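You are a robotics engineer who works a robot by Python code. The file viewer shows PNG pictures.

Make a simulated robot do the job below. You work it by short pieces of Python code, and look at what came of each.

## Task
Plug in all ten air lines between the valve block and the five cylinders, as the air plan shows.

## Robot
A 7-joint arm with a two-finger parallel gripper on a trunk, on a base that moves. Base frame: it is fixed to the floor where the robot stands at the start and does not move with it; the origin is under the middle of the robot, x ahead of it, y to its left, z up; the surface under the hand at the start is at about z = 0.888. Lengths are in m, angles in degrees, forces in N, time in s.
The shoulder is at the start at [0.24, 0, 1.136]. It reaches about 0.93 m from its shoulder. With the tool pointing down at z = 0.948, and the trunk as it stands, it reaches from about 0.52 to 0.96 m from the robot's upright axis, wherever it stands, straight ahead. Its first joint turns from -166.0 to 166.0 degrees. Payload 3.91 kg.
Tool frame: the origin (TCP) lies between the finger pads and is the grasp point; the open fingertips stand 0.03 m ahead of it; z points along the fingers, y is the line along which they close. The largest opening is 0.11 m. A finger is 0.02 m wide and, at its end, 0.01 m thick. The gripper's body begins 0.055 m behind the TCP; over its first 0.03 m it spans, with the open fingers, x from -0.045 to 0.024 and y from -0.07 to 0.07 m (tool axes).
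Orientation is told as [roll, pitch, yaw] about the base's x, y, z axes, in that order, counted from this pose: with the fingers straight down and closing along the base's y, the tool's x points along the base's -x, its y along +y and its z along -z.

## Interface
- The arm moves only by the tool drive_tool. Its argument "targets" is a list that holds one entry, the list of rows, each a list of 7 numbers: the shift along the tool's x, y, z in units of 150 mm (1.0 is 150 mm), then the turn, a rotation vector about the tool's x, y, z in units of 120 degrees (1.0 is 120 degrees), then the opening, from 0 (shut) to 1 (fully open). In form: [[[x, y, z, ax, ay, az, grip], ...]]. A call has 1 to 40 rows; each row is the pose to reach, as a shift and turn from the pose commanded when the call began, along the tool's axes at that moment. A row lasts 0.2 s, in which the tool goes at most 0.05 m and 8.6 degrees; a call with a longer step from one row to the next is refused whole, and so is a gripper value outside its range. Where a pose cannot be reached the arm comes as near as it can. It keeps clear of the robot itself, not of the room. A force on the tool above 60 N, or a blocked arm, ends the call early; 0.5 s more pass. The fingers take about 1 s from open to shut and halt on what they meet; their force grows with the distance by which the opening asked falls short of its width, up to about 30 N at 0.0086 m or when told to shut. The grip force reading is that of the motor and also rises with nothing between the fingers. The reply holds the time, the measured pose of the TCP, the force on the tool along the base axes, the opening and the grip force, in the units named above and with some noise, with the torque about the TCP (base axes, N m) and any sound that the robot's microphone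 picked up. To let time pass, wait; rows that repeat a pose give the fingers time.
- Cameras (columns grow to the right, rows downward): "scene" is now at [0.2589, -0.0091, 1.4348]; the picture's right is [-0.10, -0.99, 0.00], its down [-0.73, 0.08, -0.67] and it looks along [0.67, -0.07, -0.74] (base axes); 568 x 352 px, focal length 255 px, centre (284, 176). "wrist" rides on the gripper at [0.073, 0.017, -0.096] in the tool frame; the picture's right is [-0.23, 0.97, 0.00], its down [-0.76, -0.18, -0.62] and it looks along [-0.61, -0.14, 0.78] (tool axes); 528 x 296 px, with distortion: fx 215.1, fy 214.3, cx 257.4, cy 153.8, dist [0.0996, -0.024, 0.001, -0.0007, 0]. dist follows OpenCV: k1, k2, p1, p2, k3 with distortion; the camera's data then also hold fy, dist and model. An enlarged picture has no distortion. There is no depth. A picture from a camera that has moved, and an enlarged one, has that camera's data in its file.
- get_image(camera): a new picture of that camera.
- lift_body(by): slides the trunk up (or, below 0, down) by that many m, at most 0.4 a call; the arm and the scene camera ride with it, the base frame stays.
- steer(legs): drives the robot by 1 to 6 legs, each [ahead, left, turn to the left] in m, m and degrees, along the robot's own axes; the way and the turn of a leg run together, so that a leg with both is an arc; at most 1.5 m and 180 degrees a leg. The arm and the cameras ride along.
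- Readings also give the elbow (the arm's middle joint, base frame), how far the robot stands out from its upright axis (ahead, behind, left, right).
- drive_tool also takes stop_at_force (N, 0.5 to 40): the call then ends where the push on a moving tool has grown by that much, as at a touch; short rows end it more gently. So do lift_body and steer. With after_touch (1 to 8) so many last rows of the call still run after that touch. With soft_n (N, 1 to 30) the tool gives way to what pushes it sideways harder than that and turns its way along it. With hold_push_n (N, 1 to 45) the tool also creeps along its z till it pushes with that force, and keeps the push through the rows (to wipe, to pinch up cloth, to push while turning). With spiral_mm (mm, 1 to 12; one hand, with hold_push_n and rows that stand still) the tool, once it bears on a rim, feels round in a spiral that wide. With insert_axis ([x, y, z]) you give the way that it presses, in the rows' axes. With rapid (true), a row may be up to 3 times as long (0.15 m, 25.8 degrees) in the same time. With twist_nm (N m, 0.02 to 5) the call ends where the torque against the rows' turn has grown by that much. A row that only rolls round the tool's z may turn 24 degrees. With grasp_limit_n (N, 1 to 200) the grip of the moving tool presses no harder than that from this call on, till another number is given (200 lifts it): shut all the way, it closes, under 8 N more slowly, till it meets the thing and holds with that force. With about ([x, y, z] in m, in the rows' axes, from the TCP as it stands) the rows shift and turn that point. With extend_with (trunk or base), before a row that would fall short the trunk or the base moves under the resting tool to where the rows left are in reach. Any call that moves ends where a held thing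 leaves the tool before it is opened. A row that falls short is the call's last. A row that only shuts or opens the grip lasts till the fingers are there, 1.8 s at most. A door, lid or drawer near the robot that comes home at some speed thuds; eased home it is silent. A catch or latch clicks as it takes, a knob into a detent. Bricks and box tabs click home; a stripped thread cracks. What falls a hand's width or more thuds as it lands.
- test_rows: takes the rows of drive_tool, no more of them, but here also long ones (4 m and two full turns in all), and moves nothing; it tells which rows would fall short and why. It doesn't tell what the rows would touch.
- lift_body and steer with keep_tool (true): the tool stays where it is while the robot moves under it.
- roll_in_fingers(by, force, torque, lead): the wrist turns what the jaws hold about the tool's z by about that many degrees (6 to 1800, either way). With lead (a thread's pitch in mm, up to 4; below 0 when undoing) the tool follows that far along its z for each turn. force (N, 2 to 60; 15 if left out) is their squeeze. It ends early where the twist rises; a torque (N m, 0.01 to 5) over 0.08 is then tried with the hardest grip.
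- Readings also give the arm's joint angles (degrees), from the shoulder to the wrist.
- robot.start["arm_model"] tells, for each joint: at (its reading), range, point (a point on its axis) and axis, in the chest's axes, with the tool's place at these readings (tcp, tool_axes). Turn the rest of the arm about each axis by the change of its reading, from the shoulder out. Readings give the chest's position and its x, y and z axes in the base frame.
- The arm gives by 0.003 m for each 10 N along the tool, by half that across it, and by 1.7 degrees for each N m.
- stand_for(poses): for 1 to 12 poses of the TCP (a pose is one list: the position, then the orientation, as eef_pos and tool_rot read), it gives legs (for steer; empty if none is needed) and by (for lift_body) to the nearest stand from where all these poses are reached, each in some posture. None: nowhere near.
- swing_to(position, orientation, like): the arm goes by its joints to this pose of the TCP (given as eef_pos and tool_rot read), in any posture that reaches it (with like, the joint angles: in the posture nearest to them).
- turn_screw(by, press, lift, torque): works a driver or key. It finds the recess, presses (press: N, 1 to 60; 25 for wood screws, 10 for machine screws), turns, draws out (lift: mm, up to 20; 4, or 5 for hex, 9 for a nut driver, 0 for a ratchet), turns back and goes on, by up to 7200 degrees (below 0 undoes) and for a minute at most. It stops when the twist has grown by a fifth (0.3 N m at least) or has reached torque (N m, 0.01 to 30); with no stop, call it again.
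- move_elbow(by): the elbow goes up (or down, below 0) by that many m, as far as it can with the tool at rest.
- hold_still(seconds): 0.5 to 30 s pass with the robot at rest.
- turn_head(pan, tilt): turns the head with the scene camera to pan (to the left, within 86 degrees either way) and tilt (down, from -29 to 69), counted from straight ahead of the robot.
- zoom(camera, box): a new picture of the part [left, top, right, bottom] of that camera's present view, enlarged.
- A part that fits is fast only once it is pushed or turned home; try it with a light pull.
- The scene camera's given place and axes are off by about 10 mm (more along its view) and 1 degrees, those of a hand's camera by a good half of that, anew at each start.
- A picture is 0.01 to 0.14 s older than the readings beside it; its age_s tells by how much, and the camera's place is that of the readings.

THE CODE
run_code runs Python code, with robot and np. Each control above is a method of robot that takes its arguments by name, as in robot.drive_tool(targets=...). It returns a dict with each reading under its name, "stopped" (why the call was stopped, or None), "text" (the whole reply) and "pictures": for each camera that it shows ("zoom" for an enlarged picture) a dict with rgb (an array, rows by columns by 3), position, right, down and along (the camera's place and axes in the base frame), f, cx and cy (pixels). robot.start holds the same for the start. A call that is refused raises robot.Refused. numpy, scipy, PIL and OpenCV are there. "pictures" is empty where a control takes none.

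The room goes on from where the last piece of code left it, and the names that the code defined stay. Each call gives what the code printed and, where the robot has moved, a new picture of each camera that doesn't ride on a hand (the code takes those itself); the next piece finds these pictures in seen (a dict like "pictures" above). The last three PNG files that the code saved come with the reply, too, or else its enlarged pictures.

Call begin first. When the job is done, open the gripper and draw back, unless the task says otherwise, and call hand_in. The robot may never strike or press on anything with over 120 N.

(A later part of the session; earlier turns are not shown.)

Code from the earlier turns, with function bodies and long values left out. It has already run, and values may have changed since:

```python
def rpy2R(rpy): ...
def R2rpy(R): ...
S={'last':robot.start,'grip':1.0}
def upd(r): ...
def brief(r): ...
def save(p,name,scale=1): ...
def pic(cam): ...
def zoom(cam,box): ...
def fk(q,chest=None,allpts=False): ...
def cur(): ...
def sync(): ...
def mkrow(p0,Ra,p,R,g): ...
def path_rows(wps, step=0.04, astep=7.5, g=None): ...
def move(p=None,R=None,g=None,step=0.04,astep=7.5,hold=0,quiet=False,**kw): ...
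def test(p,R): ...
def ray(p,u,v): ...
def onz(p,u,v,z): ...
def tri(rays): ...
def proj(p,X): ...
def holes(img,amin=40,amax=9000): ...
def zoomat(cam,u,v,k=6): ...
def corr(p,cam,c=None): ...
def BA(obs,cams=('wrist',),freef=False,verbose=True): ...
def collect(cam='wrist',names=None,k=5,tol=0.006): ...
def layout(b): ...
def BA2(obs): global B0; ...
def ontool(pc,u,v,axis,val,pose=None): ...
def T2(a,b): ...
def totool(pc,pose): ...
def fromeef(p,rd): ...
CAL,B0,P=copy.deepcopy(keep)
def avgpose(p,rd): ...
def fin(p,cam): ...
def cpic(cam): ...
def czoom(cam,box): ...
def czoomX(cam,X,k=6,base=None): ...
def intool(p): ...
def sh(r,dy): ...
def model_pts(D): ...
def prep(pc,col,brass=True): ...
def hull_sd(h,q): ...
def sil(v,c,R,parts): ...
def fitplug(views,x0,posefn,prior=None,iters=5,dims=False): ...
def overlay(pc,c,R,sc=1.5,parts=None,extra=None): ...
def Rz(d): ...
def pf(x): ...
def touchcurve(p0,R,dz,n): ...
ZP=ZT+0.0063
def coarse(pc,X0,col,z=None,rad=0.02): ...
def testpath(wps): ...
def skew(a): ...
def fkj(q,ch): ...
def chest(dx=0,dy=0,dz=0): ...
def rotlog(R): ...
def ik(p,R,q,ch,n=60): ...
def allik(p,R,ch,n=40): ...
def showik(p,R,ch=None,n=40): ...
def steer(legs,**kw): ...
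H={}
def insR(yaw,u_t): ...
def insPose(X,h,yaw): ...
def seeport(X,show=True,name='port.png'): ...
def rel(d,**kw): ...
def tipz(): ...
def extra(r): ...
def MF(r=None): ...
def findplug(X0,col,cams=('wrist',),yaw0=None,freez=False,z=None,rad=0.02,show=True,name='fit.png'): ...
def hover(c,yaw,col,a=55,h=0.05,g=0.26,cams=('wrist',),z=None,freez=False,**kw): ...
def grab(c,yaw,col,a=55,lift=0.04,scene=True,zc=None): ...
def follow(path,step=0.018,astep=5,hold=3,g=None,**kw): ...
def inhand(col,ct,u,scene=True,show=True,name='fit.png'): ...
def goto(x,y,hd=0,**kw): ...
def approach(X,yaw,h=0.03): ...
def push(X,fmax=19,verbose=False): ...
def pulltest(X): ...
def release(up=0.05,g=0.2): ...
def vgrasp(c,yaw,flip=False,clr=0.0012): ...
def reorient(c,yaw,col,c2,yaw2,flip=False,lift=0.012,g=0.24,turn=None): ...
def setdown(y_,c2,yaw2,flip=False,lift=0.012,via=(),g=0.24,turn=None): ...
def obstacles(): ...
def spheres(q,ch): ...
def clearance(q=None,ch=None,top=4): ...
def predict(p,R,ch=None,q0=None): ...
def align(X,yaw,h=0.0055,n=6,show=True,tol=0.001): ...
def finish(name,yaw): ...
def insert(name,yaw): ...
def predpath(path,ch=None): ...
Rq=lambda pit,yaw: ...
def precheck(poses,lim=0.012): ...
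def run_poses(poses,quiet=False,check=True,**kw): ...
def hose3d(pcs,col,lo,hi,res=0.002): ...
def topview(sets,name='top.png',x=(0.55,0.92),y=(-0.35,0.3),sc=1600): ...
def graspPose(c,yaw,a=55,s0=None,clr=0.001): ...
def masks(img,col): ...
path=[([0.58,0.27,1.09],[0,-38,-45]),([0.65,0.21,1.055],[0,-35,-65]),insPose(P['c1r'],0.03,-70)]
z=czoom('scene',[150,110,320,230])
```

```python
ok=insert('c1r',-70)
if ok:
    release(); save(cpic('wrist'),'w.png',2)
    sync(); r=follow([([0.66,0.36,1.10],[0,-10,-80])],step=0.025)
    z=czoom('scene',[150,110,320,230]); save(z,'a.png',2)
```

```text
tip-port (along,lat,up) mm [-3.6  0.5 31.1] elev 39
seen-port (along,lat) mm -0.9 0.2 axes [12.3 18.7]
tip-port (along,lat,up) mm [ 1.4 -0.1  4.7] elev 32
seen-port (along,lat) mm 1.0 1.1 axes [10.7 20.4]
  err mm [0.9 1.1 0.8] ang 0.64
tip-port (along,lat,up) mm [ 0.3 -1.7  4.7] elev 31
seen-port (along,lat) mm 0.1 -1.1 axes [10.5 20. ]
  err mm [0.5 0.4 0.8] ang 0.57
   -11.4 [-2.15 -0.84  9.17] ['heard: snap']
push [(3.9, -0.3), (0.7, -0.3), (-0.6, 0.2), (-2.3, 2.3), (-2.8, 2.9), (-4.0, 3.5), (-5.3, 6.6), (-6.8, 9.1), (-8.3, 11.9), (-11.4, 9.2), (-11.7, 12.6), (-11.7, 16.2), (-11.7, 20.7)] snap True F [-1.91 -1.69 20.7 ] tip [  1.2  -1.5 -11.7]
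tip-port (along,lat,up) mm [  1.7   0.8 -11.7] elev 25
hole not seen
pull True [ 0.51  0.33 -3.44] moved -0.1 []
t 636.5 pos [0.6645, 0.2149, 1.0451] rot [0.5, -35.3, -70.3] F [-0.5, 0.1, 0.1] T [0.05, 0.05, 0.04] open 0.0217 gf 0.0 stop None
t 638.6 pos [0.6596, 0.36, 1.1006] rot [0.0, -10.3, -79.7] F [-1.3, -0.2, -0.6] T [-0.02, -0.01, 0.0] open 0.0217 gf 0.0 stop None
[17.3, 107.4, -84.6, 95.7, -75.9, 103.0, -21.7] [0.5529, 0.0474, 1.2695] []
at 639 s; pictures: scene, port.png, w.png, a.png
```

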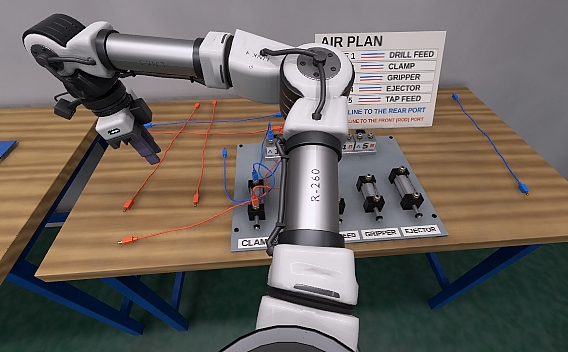

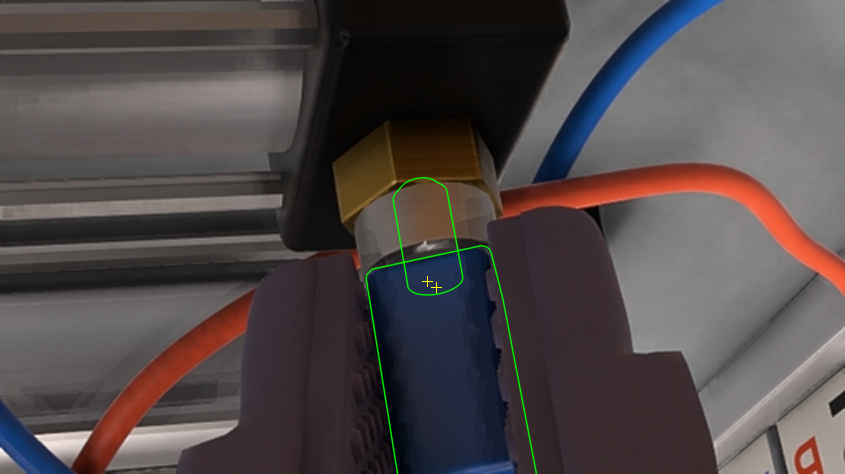

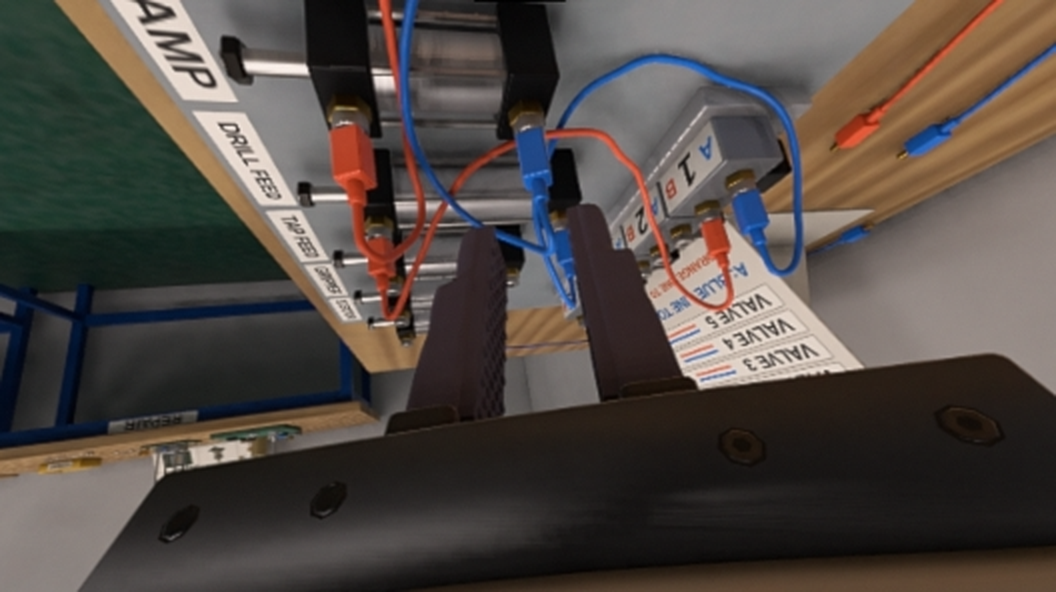

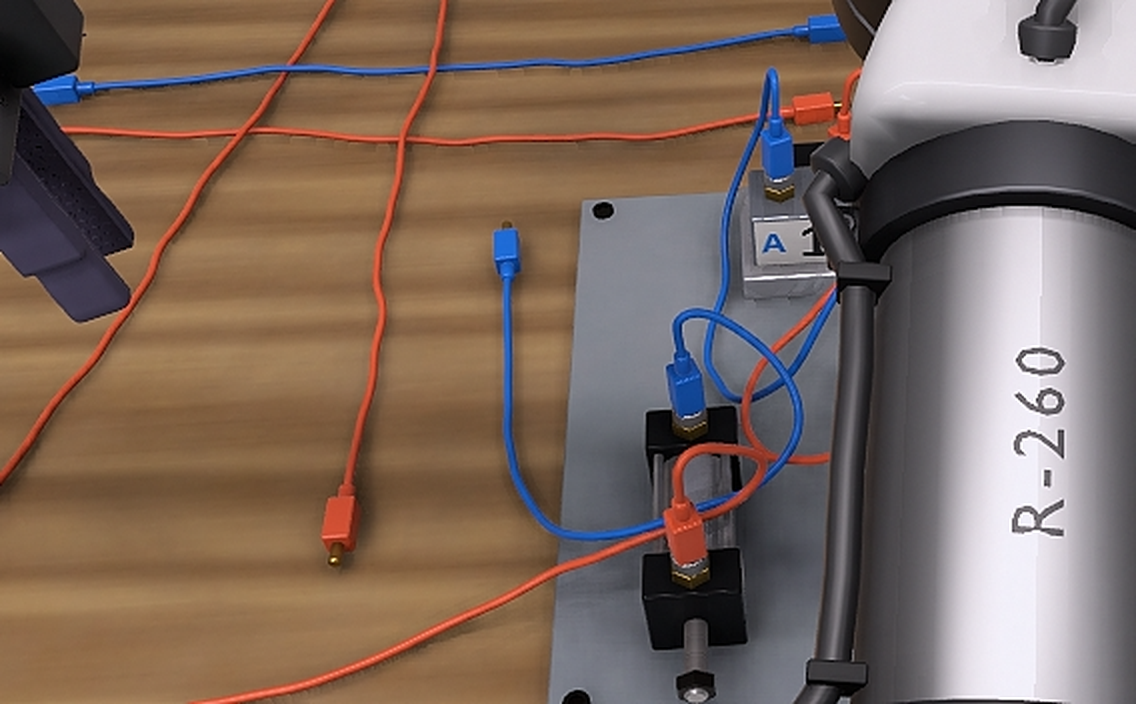

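```python
b=cpic('scene'); c,yaw,_=findplug(onz(b,225,153,ZP),'b',('scene',),rad=0.03,yaw0=5,name='a.png')
p,R,_,_=graspPose(c,yaw)
path=[([0.76,0.33,1.10],[0,15,-130]),([0.83,0.28,1.04],[0,40,-170]),(p+[0,0,0.05],R),(p,R)]
bx,by,_=S['last']['robot x, y, heading']
for X_,Y_ in((-0.05,0.25),(-0.08,0.45)):
    print(X_,Y_); predpath(path,ch=chest(X_-bx,Y_-by))
```

```text
plug [863.7 254.8 885.2   4.3   0.9   0.6] (0.086, 0.88, 182)
-0.05 0.25
  predict True [ 41. 100. -79.  91. -80.  85.   1.] [0.48 0.04 1.23] [(('elbow', 'arcs'), 0.174), (('box', 'arcs'), 0.188), (('upper', 'arcs'), 0.199), (('fore', 'arcs'), 0.199)]
  predict True [  48.   94.  -88.  101. -115.   63.   48.] [ 0.45 -0.    1.18] [(('body', 'arcs'), 0.122), (('box', 'arcs'), 0.126), (('fore', 'arcs'), 0.132), (('flange', 'arcs'), 0.138)]
  predict True [  52.   81.  -96.  104. -148.   54.   65.] [ 0.43 -0.02  1.1 ] [(('fore', 'arcs'), 0.018), (('wrist', 'arcs'), 0.039), (('fore', 'plugs'), 0.046), (('flange', 'arcs'), 0.053)]
  predict True [  52.   76.  -99.  102. -154.   51.   66.] [ 0.43 -0.01  1.07] [(('fore', 'arcs'), -0.028), (('fore', 'plugs'), 0.001), (('wrist', 'arcs'), 0.019), (('wrist', 'plugs'), 0.028)]
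-0.08 0.45
  predict True [ 54.  97. -78.  78. -79.  90. -25.] [0.39 0.18 1.21] [(('box', 'arcs'), 0.188), (('fore', 'arcs'), 0.201), (('body', 'arcs'), 0.201), (('box', 'plugs'), 0.21)]
  predict True [  61.   88.  -82.   86. -103.   59.   16.] [0.36 0.15 1.15] [(('body', 'arcs'), 0.122), (('fore', 'arcs'), 0.125), (('box', 'arcs'), 0.126), (('flange', 'arcs'), 0.138)]
  predict True [  65.   75.  -87.   88. -127.   41.   27.] [0.33 0.14 1.07] [(('fore', 'arcs'), 0.027), (('wrist', 'arcs'), 0.039), (('fore', 'plugs'), 0.051), (('flange', 'arcs'), 0.053)]
  predict True [  65.   71.  -90.   86. -131.   37.   26.] [0.33 0.15 1.04] [(('fore', 'arcs'), 0.006), (('fore', 'plugs'), 0.019), (('wrist', 'arcs'), 0.019), (('wrist', 'plugs'), 0.028)]
at 639 s; pictures: a.png
```

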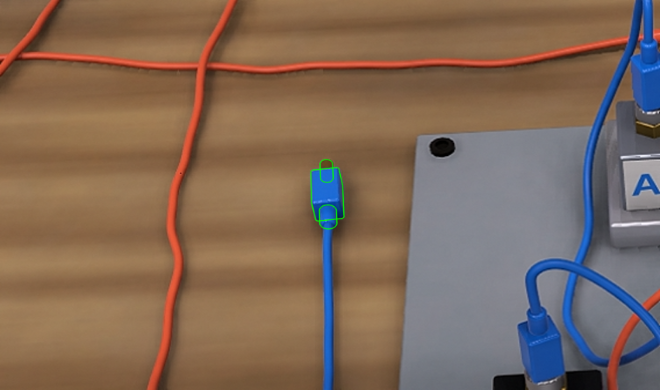

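```python
sync(); r=follow([([0.76,0.33,1.10],[0,15,-130])],step=0.03,astep=7,g=0.24)
r=goto(-0.06,0.45,keep_tool=True)
r=follow([([0.83,0.28,1.04],[0,40,-170])],step=0.025,astep=7)
r=upd(robot.move_elbow(by=0.12)); sync(); print(r['joint angles'],r['elbow'])
predpath([(p+[0,0,0.05],R),(p,R)])
c,yaw=hover(c,yaw,'b',g=0.24,step=0.02); print(clearance()); predict(*graspPose(c,yaw)[:2])
```

```text
t 640.9 pos [0.761, 0.3276, 1.098] rot [-0.2, 15.2, -130.3] F [0.1, -0.1, -0.9] T [-0.03, 0.03, 0.01] open 0.0268 gf 0.0 stop None
[28.5, 101.6, -81.1, 91.3, -81.5, 83.6, 14.0] [0.5418, -0.0194, 1.2356] []
t 648.0 pos [0.7616, 0.3223, 1.0987] rot [-0.2, 15.3, -130.4] F [-0.1, 0.0, -0.6] T [0.01, 0.0, 0.0] open 0.0268 gf 0.0 stop None
[-0.0614, 0.4466, 0.5] [0.0783, 0.4469, 1.1582]
t 650.0 pos [0.8309, 0.2803, 1.0405] rot [-0.5, 40.0, -170.1] F [0.4, -0.2, 0.7] T [0.01, -0.02, 0.01] open 0.0268 gf 0.1 stop None
[64.9, 86.9, -81.2, 90.1, -103.9, 60.1, 17.1] [0.364, 0.1368, 1.1434] []
[64.3, 107.3, -102.2, 90.1, -84.4, 39.5, 19.1] [0.3612, 0.1501, 1.2603]
  predict True [  67.   95. -107.   92. -127.   25.   50.] [0.35 0.13 1.18] [(('wrist', 'arcs'), 0.039), (('fore', 'arcs'), 0.05), (('flange', 'arcs'), 0.053), (('wrist', 'plugs'), 0.058)]
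  predict True [  67.   88. -108.   90. -134.   25.   51.] [0.35 0.13 1.14] [(('fore', 'arcs'), 0.014), (('wrist', 'arcs'), 0.019), (('wrist', 'plugs'), 0.028), (('fore', 'plugs'), 0.034)]
t 653.0 pos [0.8473, 0.2537, 0.9544] rot [0.6, 55.0, -175.6] F [0.6, -0.3, 0.9] T [0.02, 0.01, 0.01] open 0.0268 gf 0.0 stop None
[67.0, 93.8, -106.6, 92.4, -128.6, 26.1, 50.7] [0.3502, 0.1278, 1.1735]
plug [861.1 254.5 885.1   3.8   0.   -0.1] (0.041, 1.0, 205)
[(('wrist', 'arcs'), 0.041), (('fore', 'arcs'), 0.049), (('flange', 'arcs'), 0.056), (('wrist', 'plugs'), 0.059)]
  predict True [  67.   88. -108.   91. -135.   26.   52.] [0.35 0.13 1.13] [(('fore', 'arcs'), 0.014), (('wrist', 'arcs'), 0.021), (('wrist', 'plugs'), 0.029), (('fore', 'plugs'), 0.033)]
at 653 s; pictures: scene, fit.png
```

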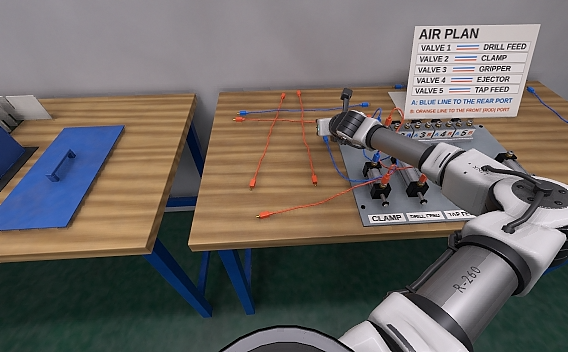

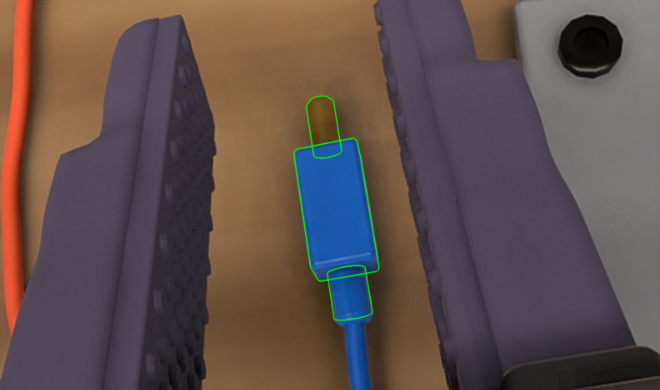

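```python
ok=grab(c,yaw,'b',scene=False)
path=[([0.82,0.26,1.06],[0,45,-180]),([0.76,0.22,1.17],[0,20,165]),([0.73,0.14,1.22],[0,0,140])]
predpath(path)
sync(); r=follow(path,step=0.015,astep=6,stop_at_force=4)
r=goto(-0.08,0.05,keep_tool=True); print(r['joint angles'],r['elbow'])
z=czoom('scene',[130,40,340,230]); save(z,'a.png',2)
```

```text
t 655.5 pos [0.8442, 0.2542, 0.9075] rot [0.4, 54.5, -175.8] F [-0.2, -0.6, 0.7] T [0.0, -0.03, 0.0] open 0.0268 gf 0.0 stop None
  at [-0.1  0.9  1.9]
t 657.1 pos [0.8442, 0.2543, 0.9074] rot [0.4, 54.5, -175.8] F [0.3, 0.1, 0.1] T [0.01, -0.02, 0.0] open 0.012 gf 30.9 stop None
t 658.3 pos [0.843, 0.2541, 0.947] rot [0.3, 54.6, -175.7] F [-0.3, -0.2, -0.2] T [-0.01, 0.01, -0.03] open 0.012 gf 30.3 stop None
inhand d [0.5 0.7 0.4] ang [-0.1  3.  -0.8] (0.038, 0.98, 81)
  predict True [  68.  113. -102.   96.  -95.   37.   39.] [0.34 0.15 1.28] [(('body', 'arcs'), 0.115), (('box', 'arcs'), 0.122), (('body', 'plugs'), 0.137), (('flange', 'arcs'), 0.138)]
  predict True [ 66. 123. -96.  80. -66.  73.  29.] [0.34 0.19 1.34] [(('body', 'arcs'), 0.206), (('box', 'arcs'), 0.212), (('body', 'plugs'), 0.234), (('box', 'plugs'), 0.24)]
  predict True [  54.  121. -104.   45.  -58.  103.   32.] [0.39 0.22 1.33] [(('body', 'arcs'), 0.259), (('box', 'arcs'), 0.264), (('body', 'plugs'), 0.288), (('box', 'plugs'), 0.293)]
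t 672.9 pos [0.729, 0.1416, 1.2195] rot [-0.1, 0.3, 139.6] F [-0.8, -0.1, -0.6] T [-0.01, 0.0, 0.01] open 0.012 gf 30.0 stop None
[55.4, 115.0, -87.1, 47.4, -72.9, 108.3, 36.0] [0.3939, 0.2017, 1.2982] []
t 681.5 pos [0.7294, 0.1418, 1.2193] rot [-0.1, 0.3, 139.8] F [0.1, -0.1, -0.1] T [0.0, -0.03, 0.02] open 0.012 gf 29.4 stop None
[-0.0836, 0.0491, -0.0] [0.0579, 0.049, 1.1471]
[28.0, 119.5, -87.3, 66.3, -63.7, 103.5, 82.3] [0.4493, -0.0676, 1.3226]
at 682 s; pictures: scene, fit.png, a.png
```

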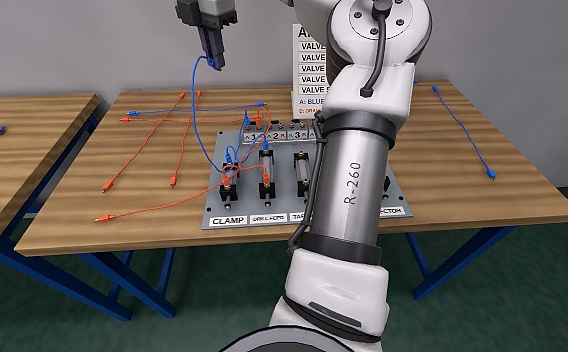

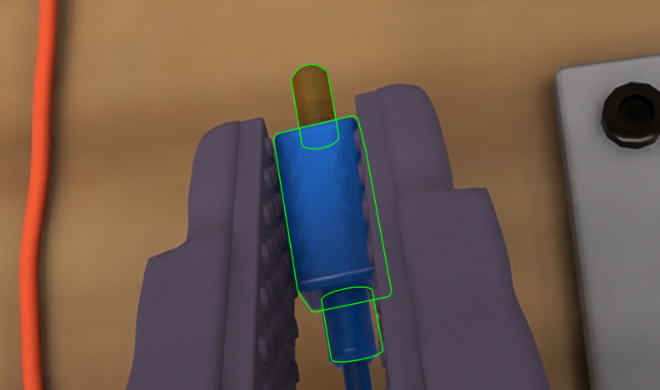

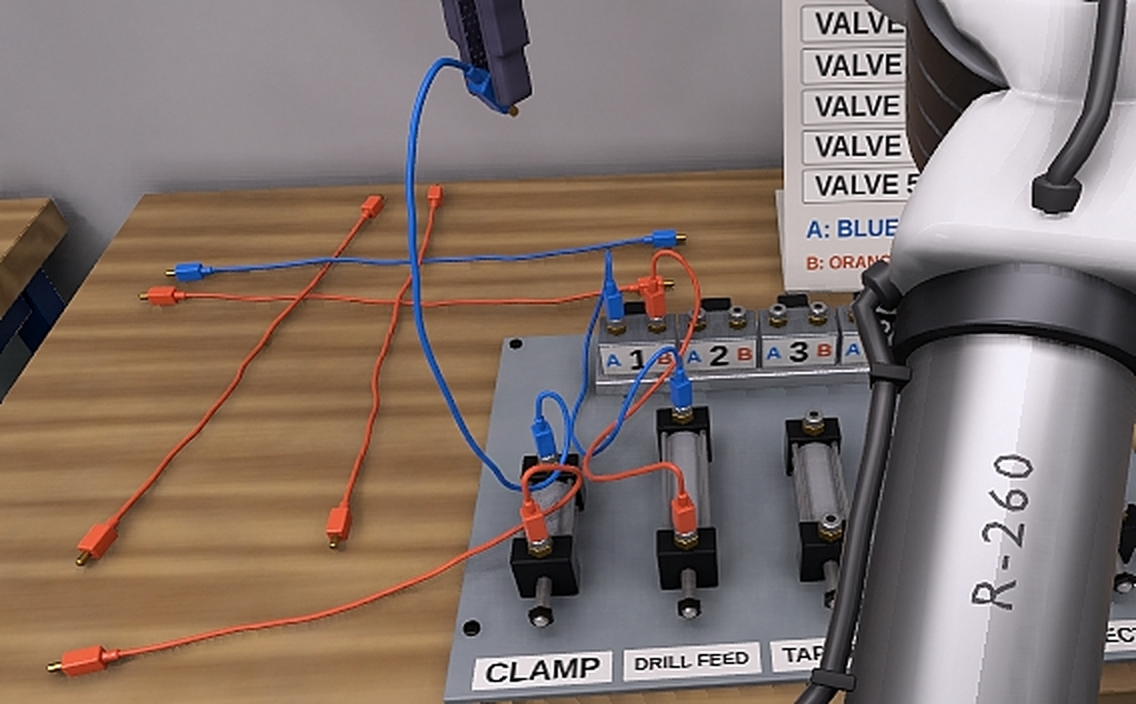

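```python
path=[([0.70,0.07,1.27],[0,-15,115]),([0.72,-0.02,1.27],[0,-30,95])]
predpath(path)
sync(); r=follow(path,step=0.012,astep=5,stop_at_force=3)
z=czoom('scene',[160,0,370,210]); save(z,'a.png',2)
```

```text
predict True [ 39. 120. -82.  63. -50. 108. 100.] [ 0.42 -0.12  1.33] [(('body', 'arcs'), 0.304), (('box', 'arcs'), 0.322), (('upper', 'arcs'), 0.333), (('body', 'plugs'), 0.333)]
  predict True [ 48. 115. -80.  57. -43. 104. 109.] [ 0.4  -0.17  1.31] [(('body', 'card'), 0.289), (('body', 'arcs'), 0.315), (('box', 'arcs'), 0.33), (('elbow', 'cyl'), 0.334)]
t 689.7 pos [0.719, -0.0198, 1.2697] rot [-0.1, -29.9, 94.9] F [-0.8, -0.2, -0.5] T [-0.02, 0.0, 0.0] open 0.012 gf 29.7 stop None
[48.3, 115.4, -79.8, 56.9, -42.6, 104.2, 108.7] [0.3987, -0.1706, 1.3071] []
at 690 s; pictures: scene, a.png
```

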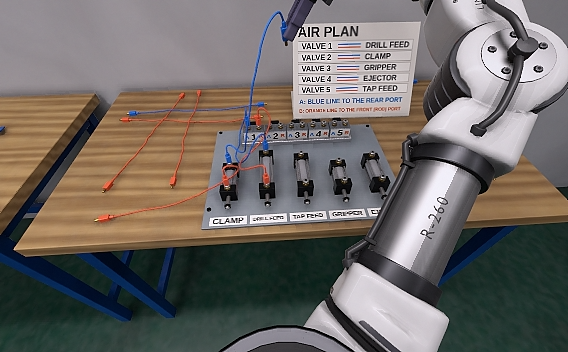

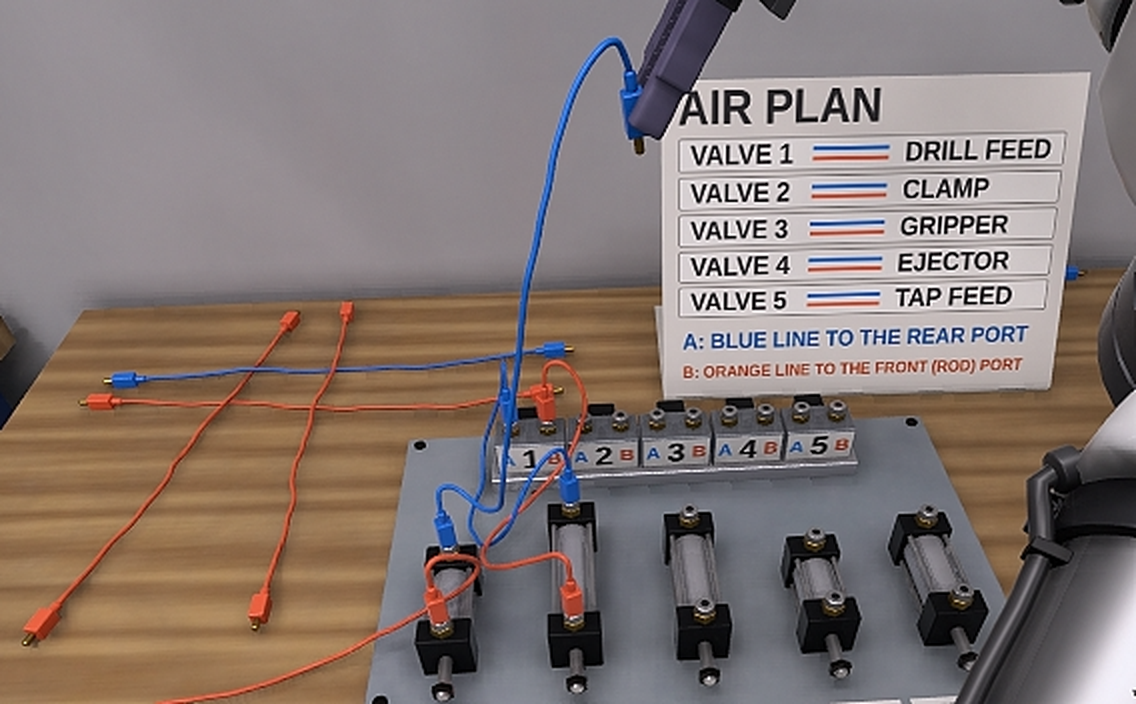

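```python
path=[([0.80,0.07,1.16],[0,-35,85]),([0.84,0.03,1.08],[0,-35,82]),insPose(P['2A']+[0.006,-0.03,0],0.05,82),insPose(P['2A']+[0.006,-0.03,0],0.012,82)]
predpath(path+[insPose(P['2A'],-0.012,82)])
sync(); r=follow(path,step=0.012,astep=5,stop_at_force=4); print(clearance())
c_t,u_t,q=inhand('b',H['ct'],H['ut']); H.update(c=c_t,u=u_t)
z=czoom('scene',[210,90,310,190]); save(z,'a.png',2)
save(cpic('wrist'),'w.png',2)
```

```text
predict True [ 39. 106. -86.  58. -47.  85. 118.] [ 0.45 -0.14  1.25] [(('body', 'arcs'), 0.18), (('body', 'card'), 0.19), (('box', 'arcs'), 0.204), (('cam', 'arcs'), 0.204)]
  predict True [ 36.  99. -90.  48. -50.  84. 110.] [ 0.47 -0.13  1.21] [(('body', 'arcs'), 0.12), (('body', 'card'), 0.121), (('box', 'arcs'), 0.131), (('body', 'plugs'), 0.145)]
  predict True [ 38.  95. -90.  45. -50.  85. 104.] [ 0.46 -0.15  1.18] [(('body', 'card'), 0.106), (('cam', 'valve'), 0.107), (('body', 'valve'), 0.12), (('body', 'arcs'), 0.122)]
  predict True [ 39.  92. -91.  46. -51.  82. 103.] [ 0.46 -0.15  1.16] [(('cam', 'valve'), 0.071), (('body', 'valve'), 0.082), (('body', 'card'), 0.095), (('box', 'arcs'), 0.102)]
  predict True [ 40.  91. -92.  52. -52.  77. 106.] [ 0.46 -0.15  1.15] [(('cam', 'valve'), 0.052), (('body', 'valve'), 0.058), (('box', 'arcs'), 0.064), (('body', 'arcs'), 0.066)]
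t 704.8 pos [0.8381, -0.013, 1.0027] rot [1.1, -38.2, 81.6] F [-0.6, 0.0, -0.1] T [0.02, 0.0, 0.01] open 0.012 gf 30.0 stop None
[38.7, 92.0, -90.8, 45.9, -50.7, 82.1, 102.8] [0.4577, -0.1486, 1.157] []
[(('cam', 'valve'), 0.071), (('body', 'valve'), 0.083), (('body', 'card'), 0.095), (('box', 'arcs'), 0.101)]
  scene says [-0.5 -1.3  2.3] (0.07, 0.91, 91)
inhand d [0.7 0.7 0.1] ang [-0.1  1.3 -1.4] (0.072, 0.9, 84)
at 705 s; pictures: scene, fit.png, a.png, w.png
```

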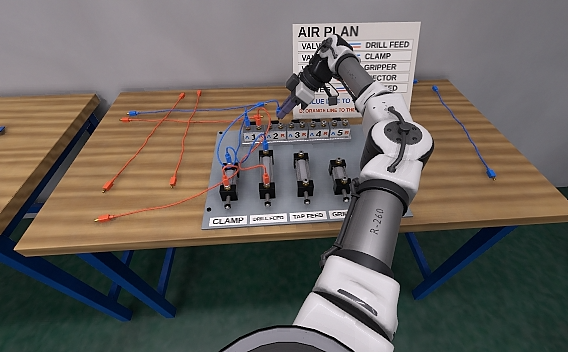

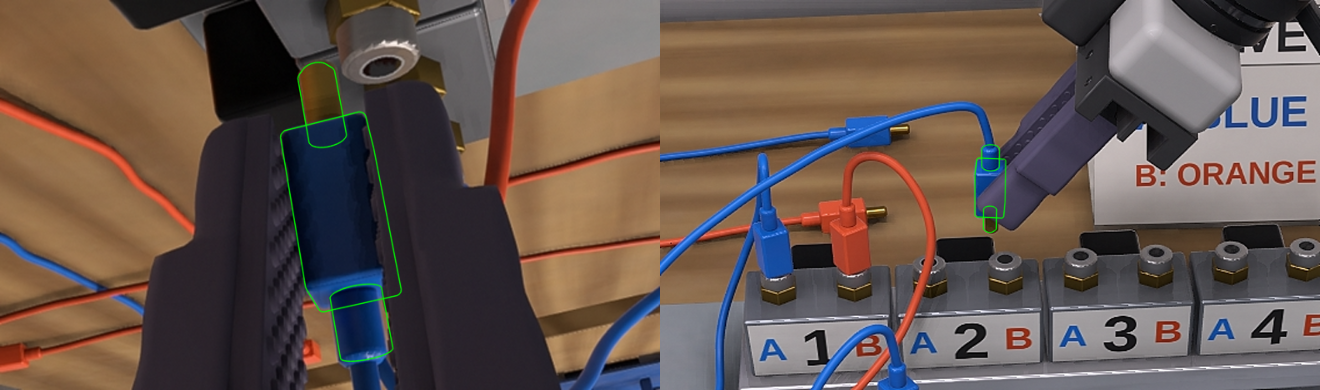

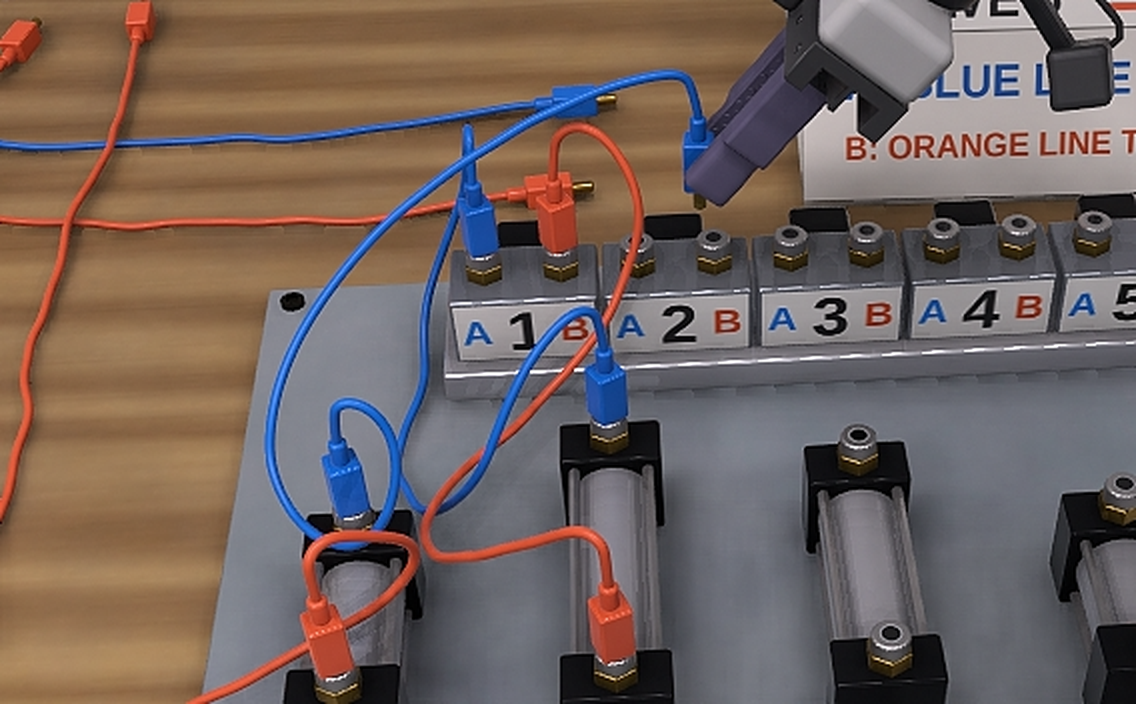

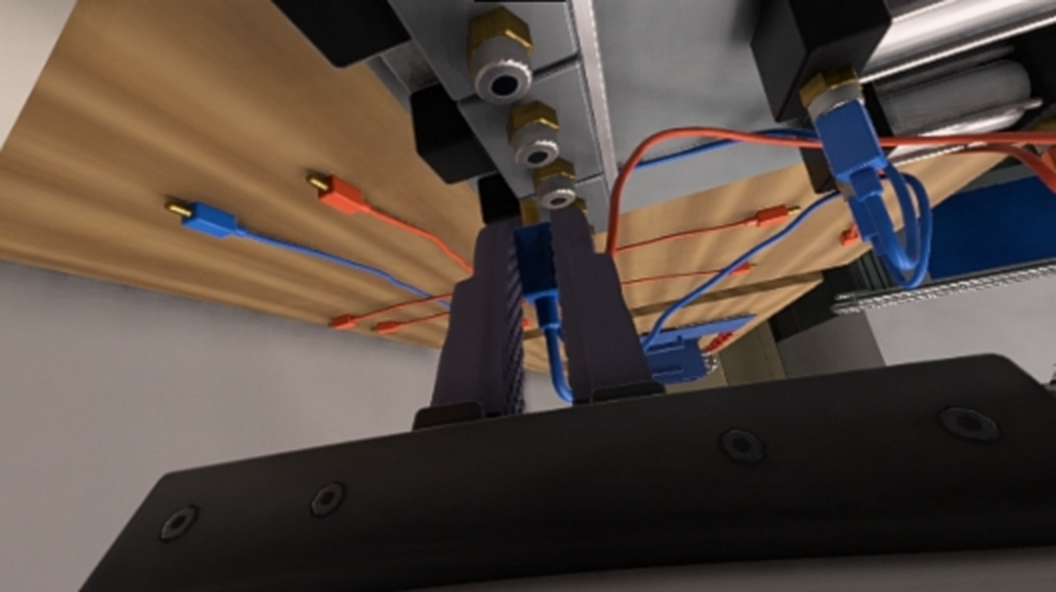

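```python
sync(); r=follow([insPose(P['2A'],0.008,82)],step=0.005,stop_at_force=4)
ok=finish('2A',82)
if ok:
    release(); save(cpic('wrist'),'w.png',2)
    z=czoom('scene',[210,90,310,190]); save(z,'a.png',2)
```

```text
t 707.0 pos [0.8308, 0.0162, 1.0031] rot [1.5, -36.2, 80.7] F [-0.1, -0.9, -0.4] T [-0.03, -0.01, 0.01] open 0.012 gf 29.9 stop None
[39.2, 93.1, -92.0, 52.4, -51.9, 78.8, 108.4] [0.4585, -0.1522, 1.1644] []
tip-port (along,lat,up) mm [-0.6  0.6 10.4] elev 32
seen-port (along,lat) mm 0.7 1.0 axes [10.8 20.2]
  err mm [-0.2  1.  -4.9] ang 0.48
tip-port (along,lat,up) mm [-1.9 -0.3  8.5] elev 32
seen-port (along,lat) mm -0.9 -0.0 axes [10.6 20.3]
  err mm [ 0.1  1.5 -3. ] ang 0.48
tip-port (along,lat,up) mm [-0.8  0.7  7.9] elev 32
seen-port (along,lat) mm 0.1 0.8 axes [10.6 20.6]
  err mm [ 0.1  0.8 -2.4] ang 0.48
   -10.1 [ 0.91 -0.02  9.23] ['heard: snap']
push [(4.4, -0.2), (1.7, -0.1), (1.1, -0.3), (0.0, 0.9), (-2.3, 2.4), (-4.7, 3.7), (-5.0, 5.2), (-5.8, 7.2), (-6.7, 8.3), (-7.7, 11.2), (-10.1, 9.2), (-11.4, 11.9), (-11.5, 14.6), (-11.4, 17.6), (-11.6, 20.8)] snap True F [-0.44 -2.02 20.85] tip [  0.2  -0.5 -11.6]
tip-port (along,lat,up) mm [ -0.5  -0.3 -11.6] elev 24
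hole not seen
pull True [-0.25  0.14 -2.58] moved 0.3 []
t 731.0 pos [0.8256, -0.0271, 1.0522] rot [1.5, -36.2, 81.0] F [-1.1, 0.4, 0.2] T [0.01, -0.01, -0.03] open 0.022 gf 0.1 stop None
at 731 s; pictures: scene, port.png, w.png, a.png
```

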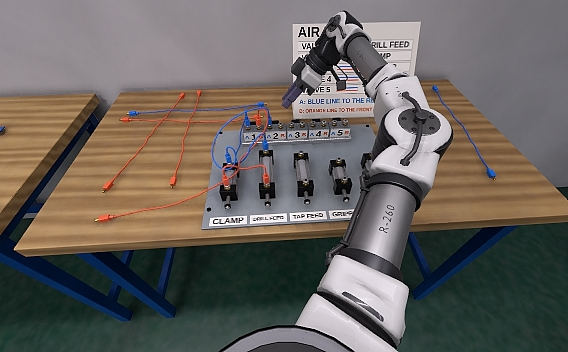

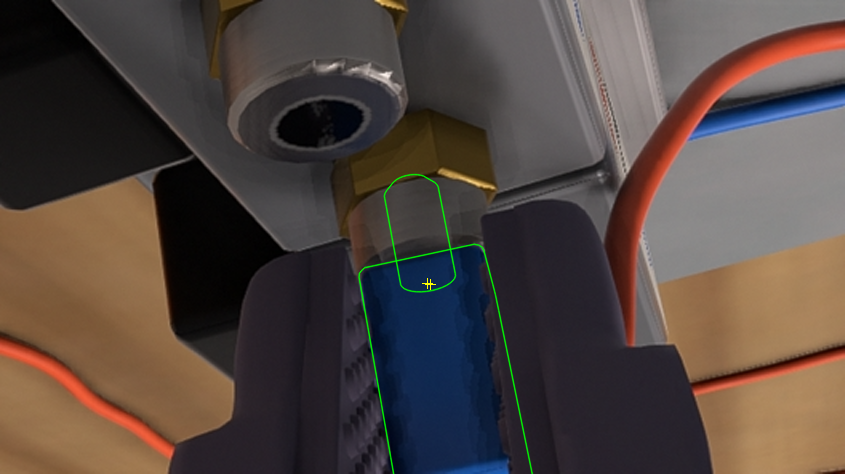

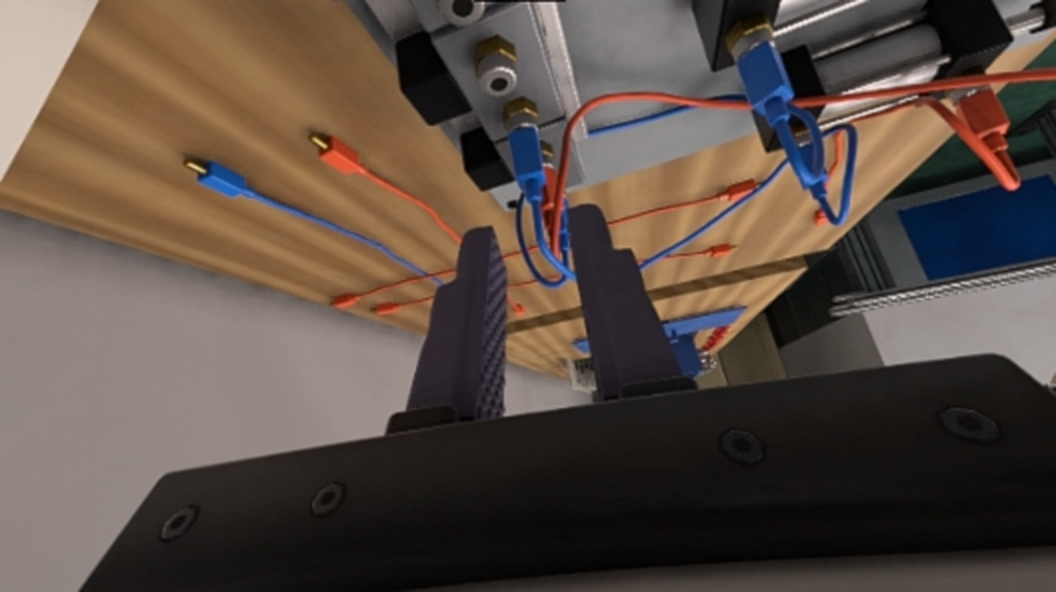

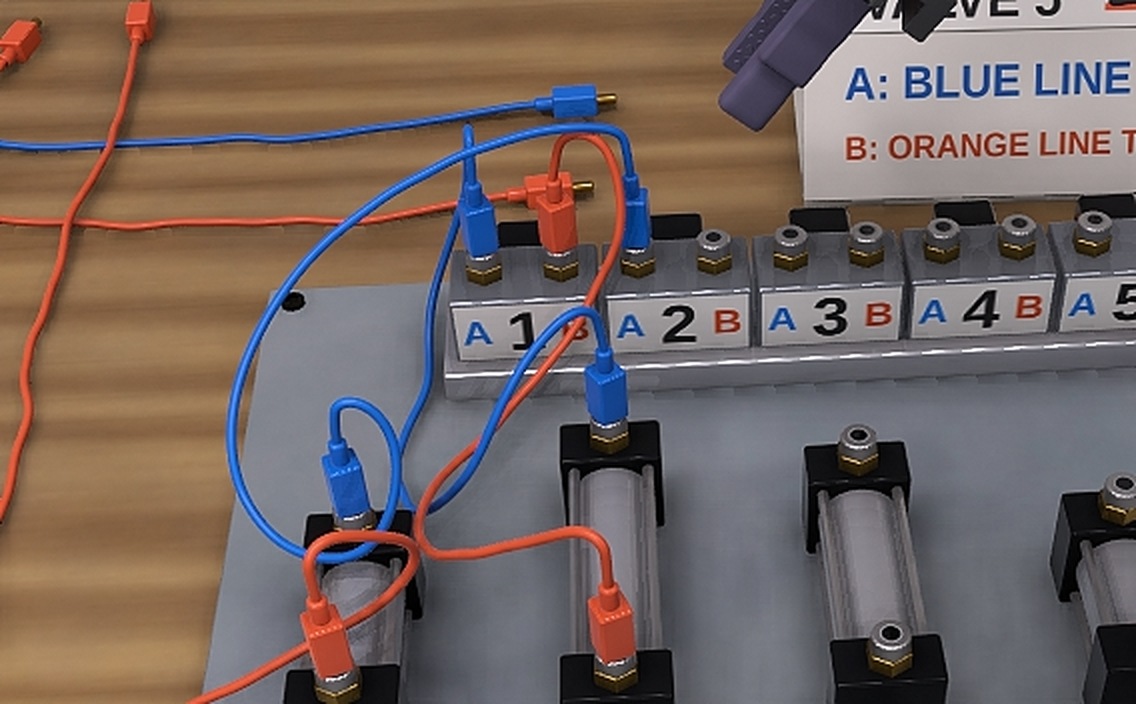

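```python
b=cpic('scene'); c,yaw,_=findplug(onz(b,103,218,ZP),'o',('scene',),rad=0.03,name='a.png')
p,R,_,_=graspPose(c,yaw)
sync(); r=follow([([0.76,-0.02,1.15],[0,-20,100]),([0.64,0.12,1.17],[0,0,160]),([0.58,0.24,1.15],[0,20,-130])],step=0.03,astep=7.5,g=0.26)
r=goto(-0.10,0.30)
path=[([0.56,0.49,1.05],[0,40,-95]),(p+[0,0,0.05],R),(p,R)]
predpath(path)
```

```text
plug [575.3 471.2 885.6  99.6   0.    0.6] (0.059, 0.96, 229)
t 736.8 pos [0.5799, 0.2392, 1.1513] rot [-0.1, 19.7, -129.9] F [0.0, 0.3, -0.3] T [-0.01, -0.05, -0.02] open 0.0289 gf 0.0 stop None
[40.2, 104.3, -67.5, 114.4, -76.7, 86.3, 28.8] [0.4432, -0.1481, 1.2488] []
t 739.5 pos [0.5649, 0.4891, 1.1502] rot [-0.1, 19.7, -129.9] F [-0.5, -0.2, -0.7] T [0.02, 0.0, 0.03] open 0.0289 gf 0.0 stop None
[-0.0991, 0.2979, 0.1] [0.0414, 0.2983, 1.1436]
  predict True [ 49.  78. -73. 121. -82.  72. -15.] [0.4  0.05 1.08] [(('fore', 'arcs'), 0.125), (('elbow', 'arcs'), 0.137), (('fore', 'plugs'), 0.145), (('elbow', 'plugs'), 0.149)]
  predict True [ 56.  60. -79. 110. -73.  74. -51.] [0.35 0.06 0.97] [(('fore', 'arcs'), 0.044), (('fore', 'plugs'), 0.056), (('fore', 'table'), 0.061), (('fore', 'cyl'), 0.077)]
  predict True [ 57.  56. -83. 108. -76.  73. -56.] [0.33 0.06 0.95] [(('fore', 'table'), 0.027), (('body', 'table'), 0.042), (('fore', 'arcs'), 0.046), (('fore', 'plugs'), 0.046)]
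at 739 s; pictures: scene, a.png
```

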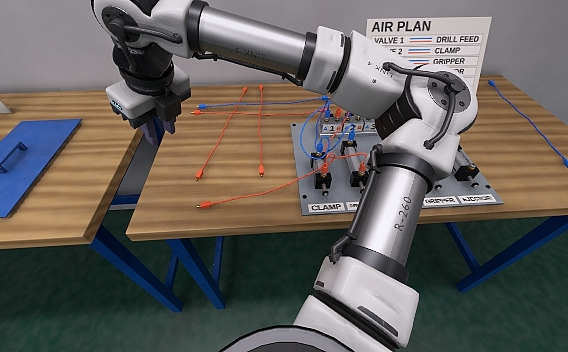

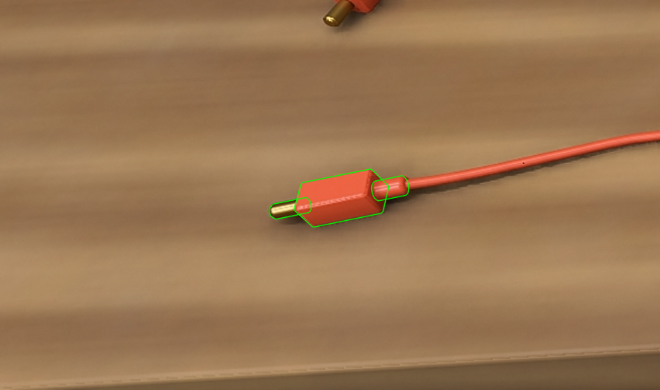

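```python
def elbowup(z=1.28):
    d=z-S['last']['elbow'][2]
    if d>0.02:
        r=upd(robot.move_elbow(by=float(d))); sync(); print('elbow',r['joint angles'],r['elbow'])
r=follow([([0.57,0.47,1.04],[0,45,-88])],step=0.025,astep=7); elbowup()
predpath([(p+[0,0,0.05],R),(p,R)])
c,yaw=hover(c,yaw,'o',step=0.02); print(clearance()); predict(*graspPose(c,yaw)[:2])
```

```text
t 741.5 pos [0.568, 0.471, 1.0412] rot [0.3, 45.1, -87.9] F [0.1, -0.2, 0.5] T [-0.03, 0.04, 0.01] open 0.0289 gf 0.1 stop None
[51.2, 72.6, -72.0, 117.5, -76.7, 73.6, -28.6] [0.3867, 0.0476, 1.046] []
elbow [54.7, 112.3, -97.2, 117.2, -35.7, 40.3, -55.2] [0.3649, 0.0438, 1.2747]
  predict True [  55.   93. -103.  110.  -38.   46.  -73.] [0.38 0.02 1.16] [(('fore', 'arcs'), 0.065), (('wrist', 'arcs'), 0.079), (('fore', 'plugs'), 0.087), (('body', 'table'), 0.092)]
  predict True [  54.   89. -107.  108.  -40.   44.  -76.] [0.38 0.03 1.13] [(('fore', 'arcs'), 0.037), (('body', 'table'), 0.042), (('fore', 'plugs'), 0.054), (('flange', 'table'), 0.058)]
t 745.0 pos [0.5803, 0.4537, 0.9541] rot [-0.6, 54.8, -81.1] F [0.7, -0.8, 0.5] T [-0.01, 0.0, 0.0] open 0.0289 gf 0.0 stop None
[55.1, 92.9, -102.5, 109.8, -38.5, 46.3, -72.1] [0.3794, 0.0251, 1.1558]
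plug [575.2 469.6 886.  100.2  -1.7   0.3] (0.107, 0.97, 207)
[(('fore', 'arcs'), 0.064), (('wrist', 'arcs'), 0.079), (('fore', 'plugs'), 0.086), (('body', 'table'), 0.091)]
  predict True [  54.   88. -107.  108.  -41.   45.  -76.] [0.38 0.03 1.12] [(('fore', 'arcs'), 0.035), (('body', 'table'), 0.042), (('fore', 'plugs'), 0.052), (('flange', 'table'), 0.058)]
at 745 s; pictures: scene, fit.png
```

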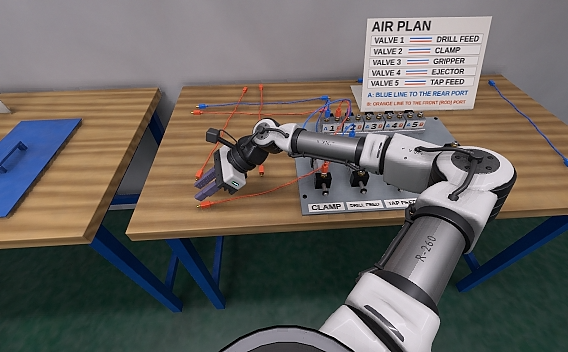

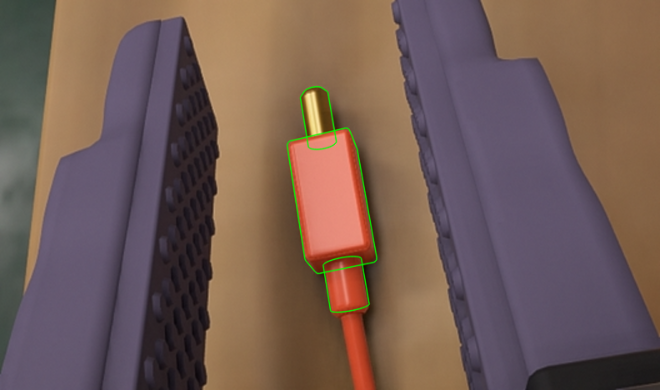

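```python
ok=grab(c,yaw,'o')
path=[([0.58,0.42,1.07],[0,35,-100]),([0.60,0.30,1.19],[0,10,-150]),([0.64,0.16,1.24],[0,-5,160]),([0.68,0.06,1.25],[0,-15,130])]
predpath(path)
sync(); r=follow(path,step=0.015,astep=6,stop_at_force=4)
r=goto(-0.08,0.02,keep_tool=True); print(r['joint angles'],r['elbow'])
r=follow([([0.76,-0.01,1.20],[0,-30,95])],step=0.012,astep=5,stop_at_force=3)
z=czoom('scene',[160,20,370,220]); save(z,'a.png',2)
```

```text
t 747.5 pos [0.576, 0.4501, 0.9045] rot [0.3, 55.0, -79.5] F [-0.1, 0.3, 0.8] T [0.03, 0.03, -0.01] open 0.0289 gf 0.1 stop None
  at [-2.1 -3.  -1.1]
t 748.9 pos [0.5762, 0.45, 0.9044] rot [-0.6, 55.0, -80.2] F [0.7, -0.1, -0.4] T [0.01, -0.02, 0.01] open 0.0118 gf 29.3 stop None
t 750.0 pos [0.5768, 0.4498, 0.9462] rot [-0.6, 55.0, -80.2] F [-1.0, 0.7, -0.5] T [-0.04, 0.03, -0.05] open 0.0118 gf 30.2 stop None
  scene says [ 3.4  3.5 -1.1] (0.069, 0.97, 73)
inhand d [1.1 0.3 3.6] ang [-0.7  0.3 -0.2] (0.053, 0.97, 111)
  predict True [ 61. 124. -94. 118. -37.  43. -42.] [0.32 0.05 1.33] [(('box', 'arcs'), 0.202), (('wrist', 'arcs'), 0.208), (('flange', 'arcs'), 0.213), (('box', 'plugs'), 0.217)]
  predict True [ 65. 124. -75. 104. -56.  85.  16.] [0.3  0.05 1.34] [(('body', 'arcs'), 0.242), (('box', 'arcs'), 0.258), (('body', 'plugs'), 0.269), (('box', 'plugs'), 0.284)]
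  predict True [ 60. 124. -84.  74. -55. 108.  42.] [0.32 0.06 1.34] [(('body', 'arcs'), 0.278), (('box', 'arcs'), 0.286), (('body', 'plugs'), 0.307), (('cam', 'arcs'), 0.314)]
  predict False [  48.  124. -106.   40.  -46.  115.   47.] [0.37 0.1  1.33] [(('body', 'arcs'), 0.286), (('box', 'arcs'), 0.305), (('body', 'plugs'), 0.315), (('cam', 'arcs'), 0.317)]
  precheck: IK doubtful at 38 [  48.  124. -107.   43.  -44.  115.   44.]
t 773.8 pos [0.6792, 0.0622, 1.2494] rot [-1.0, -13.7, 130.2] F [-1.3, -0.2, -0.6] T [0.0, 0.02, 0.0] open 0.0118 gf 30.1 stop None
[47.7, 123.1, -103.9, 39.8, -47.1, 116.0, 46.9] [0.3752, 0.0935, 1.3277] []
t 774.2 pos [0.6792, 0.0622, 1.2495] rot [-1.0, -13.7, 130.2] F [-0.4, -0.7, 0.0] T [-0.02, -0.01, 0.01] open 0.0118 gf 30.0 stop None
[-0.0991, 0.2983, 0.1] [0.0427, 0.2978, 1.1354]
[47.7, 123.1, -103.9, 39.8, -47.1, 116.0, 46.9] [0.3752, 0.0935, 1.3277]
  precheck: IK doubtful at 0 [  44.  124. -114.   35.  -39.  115.   46.]
NOTE: None ['out of reach, approached as far as the arm can: row 1 (row 1: joint 2, 6 at its end (1 is at the shoulder); short by 0.003 m and 1.0 degrees)']
t 775.1 pos [0.6831, 0.0577, 1.2433] rot [-1.2, -14.6, 127.5] F [-0.7, -0.4, -0.4] T [-0.02, 0.0, -0.02] open 0.0118 gf 30.0 stop None
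[45.3, 123.6, -111.5, 36.1, -41.8, 115.3, 46.1] [0.3817, 0.1035, 1.3275] []
at 775 s; pictures: scene, fit.png, a.png
```

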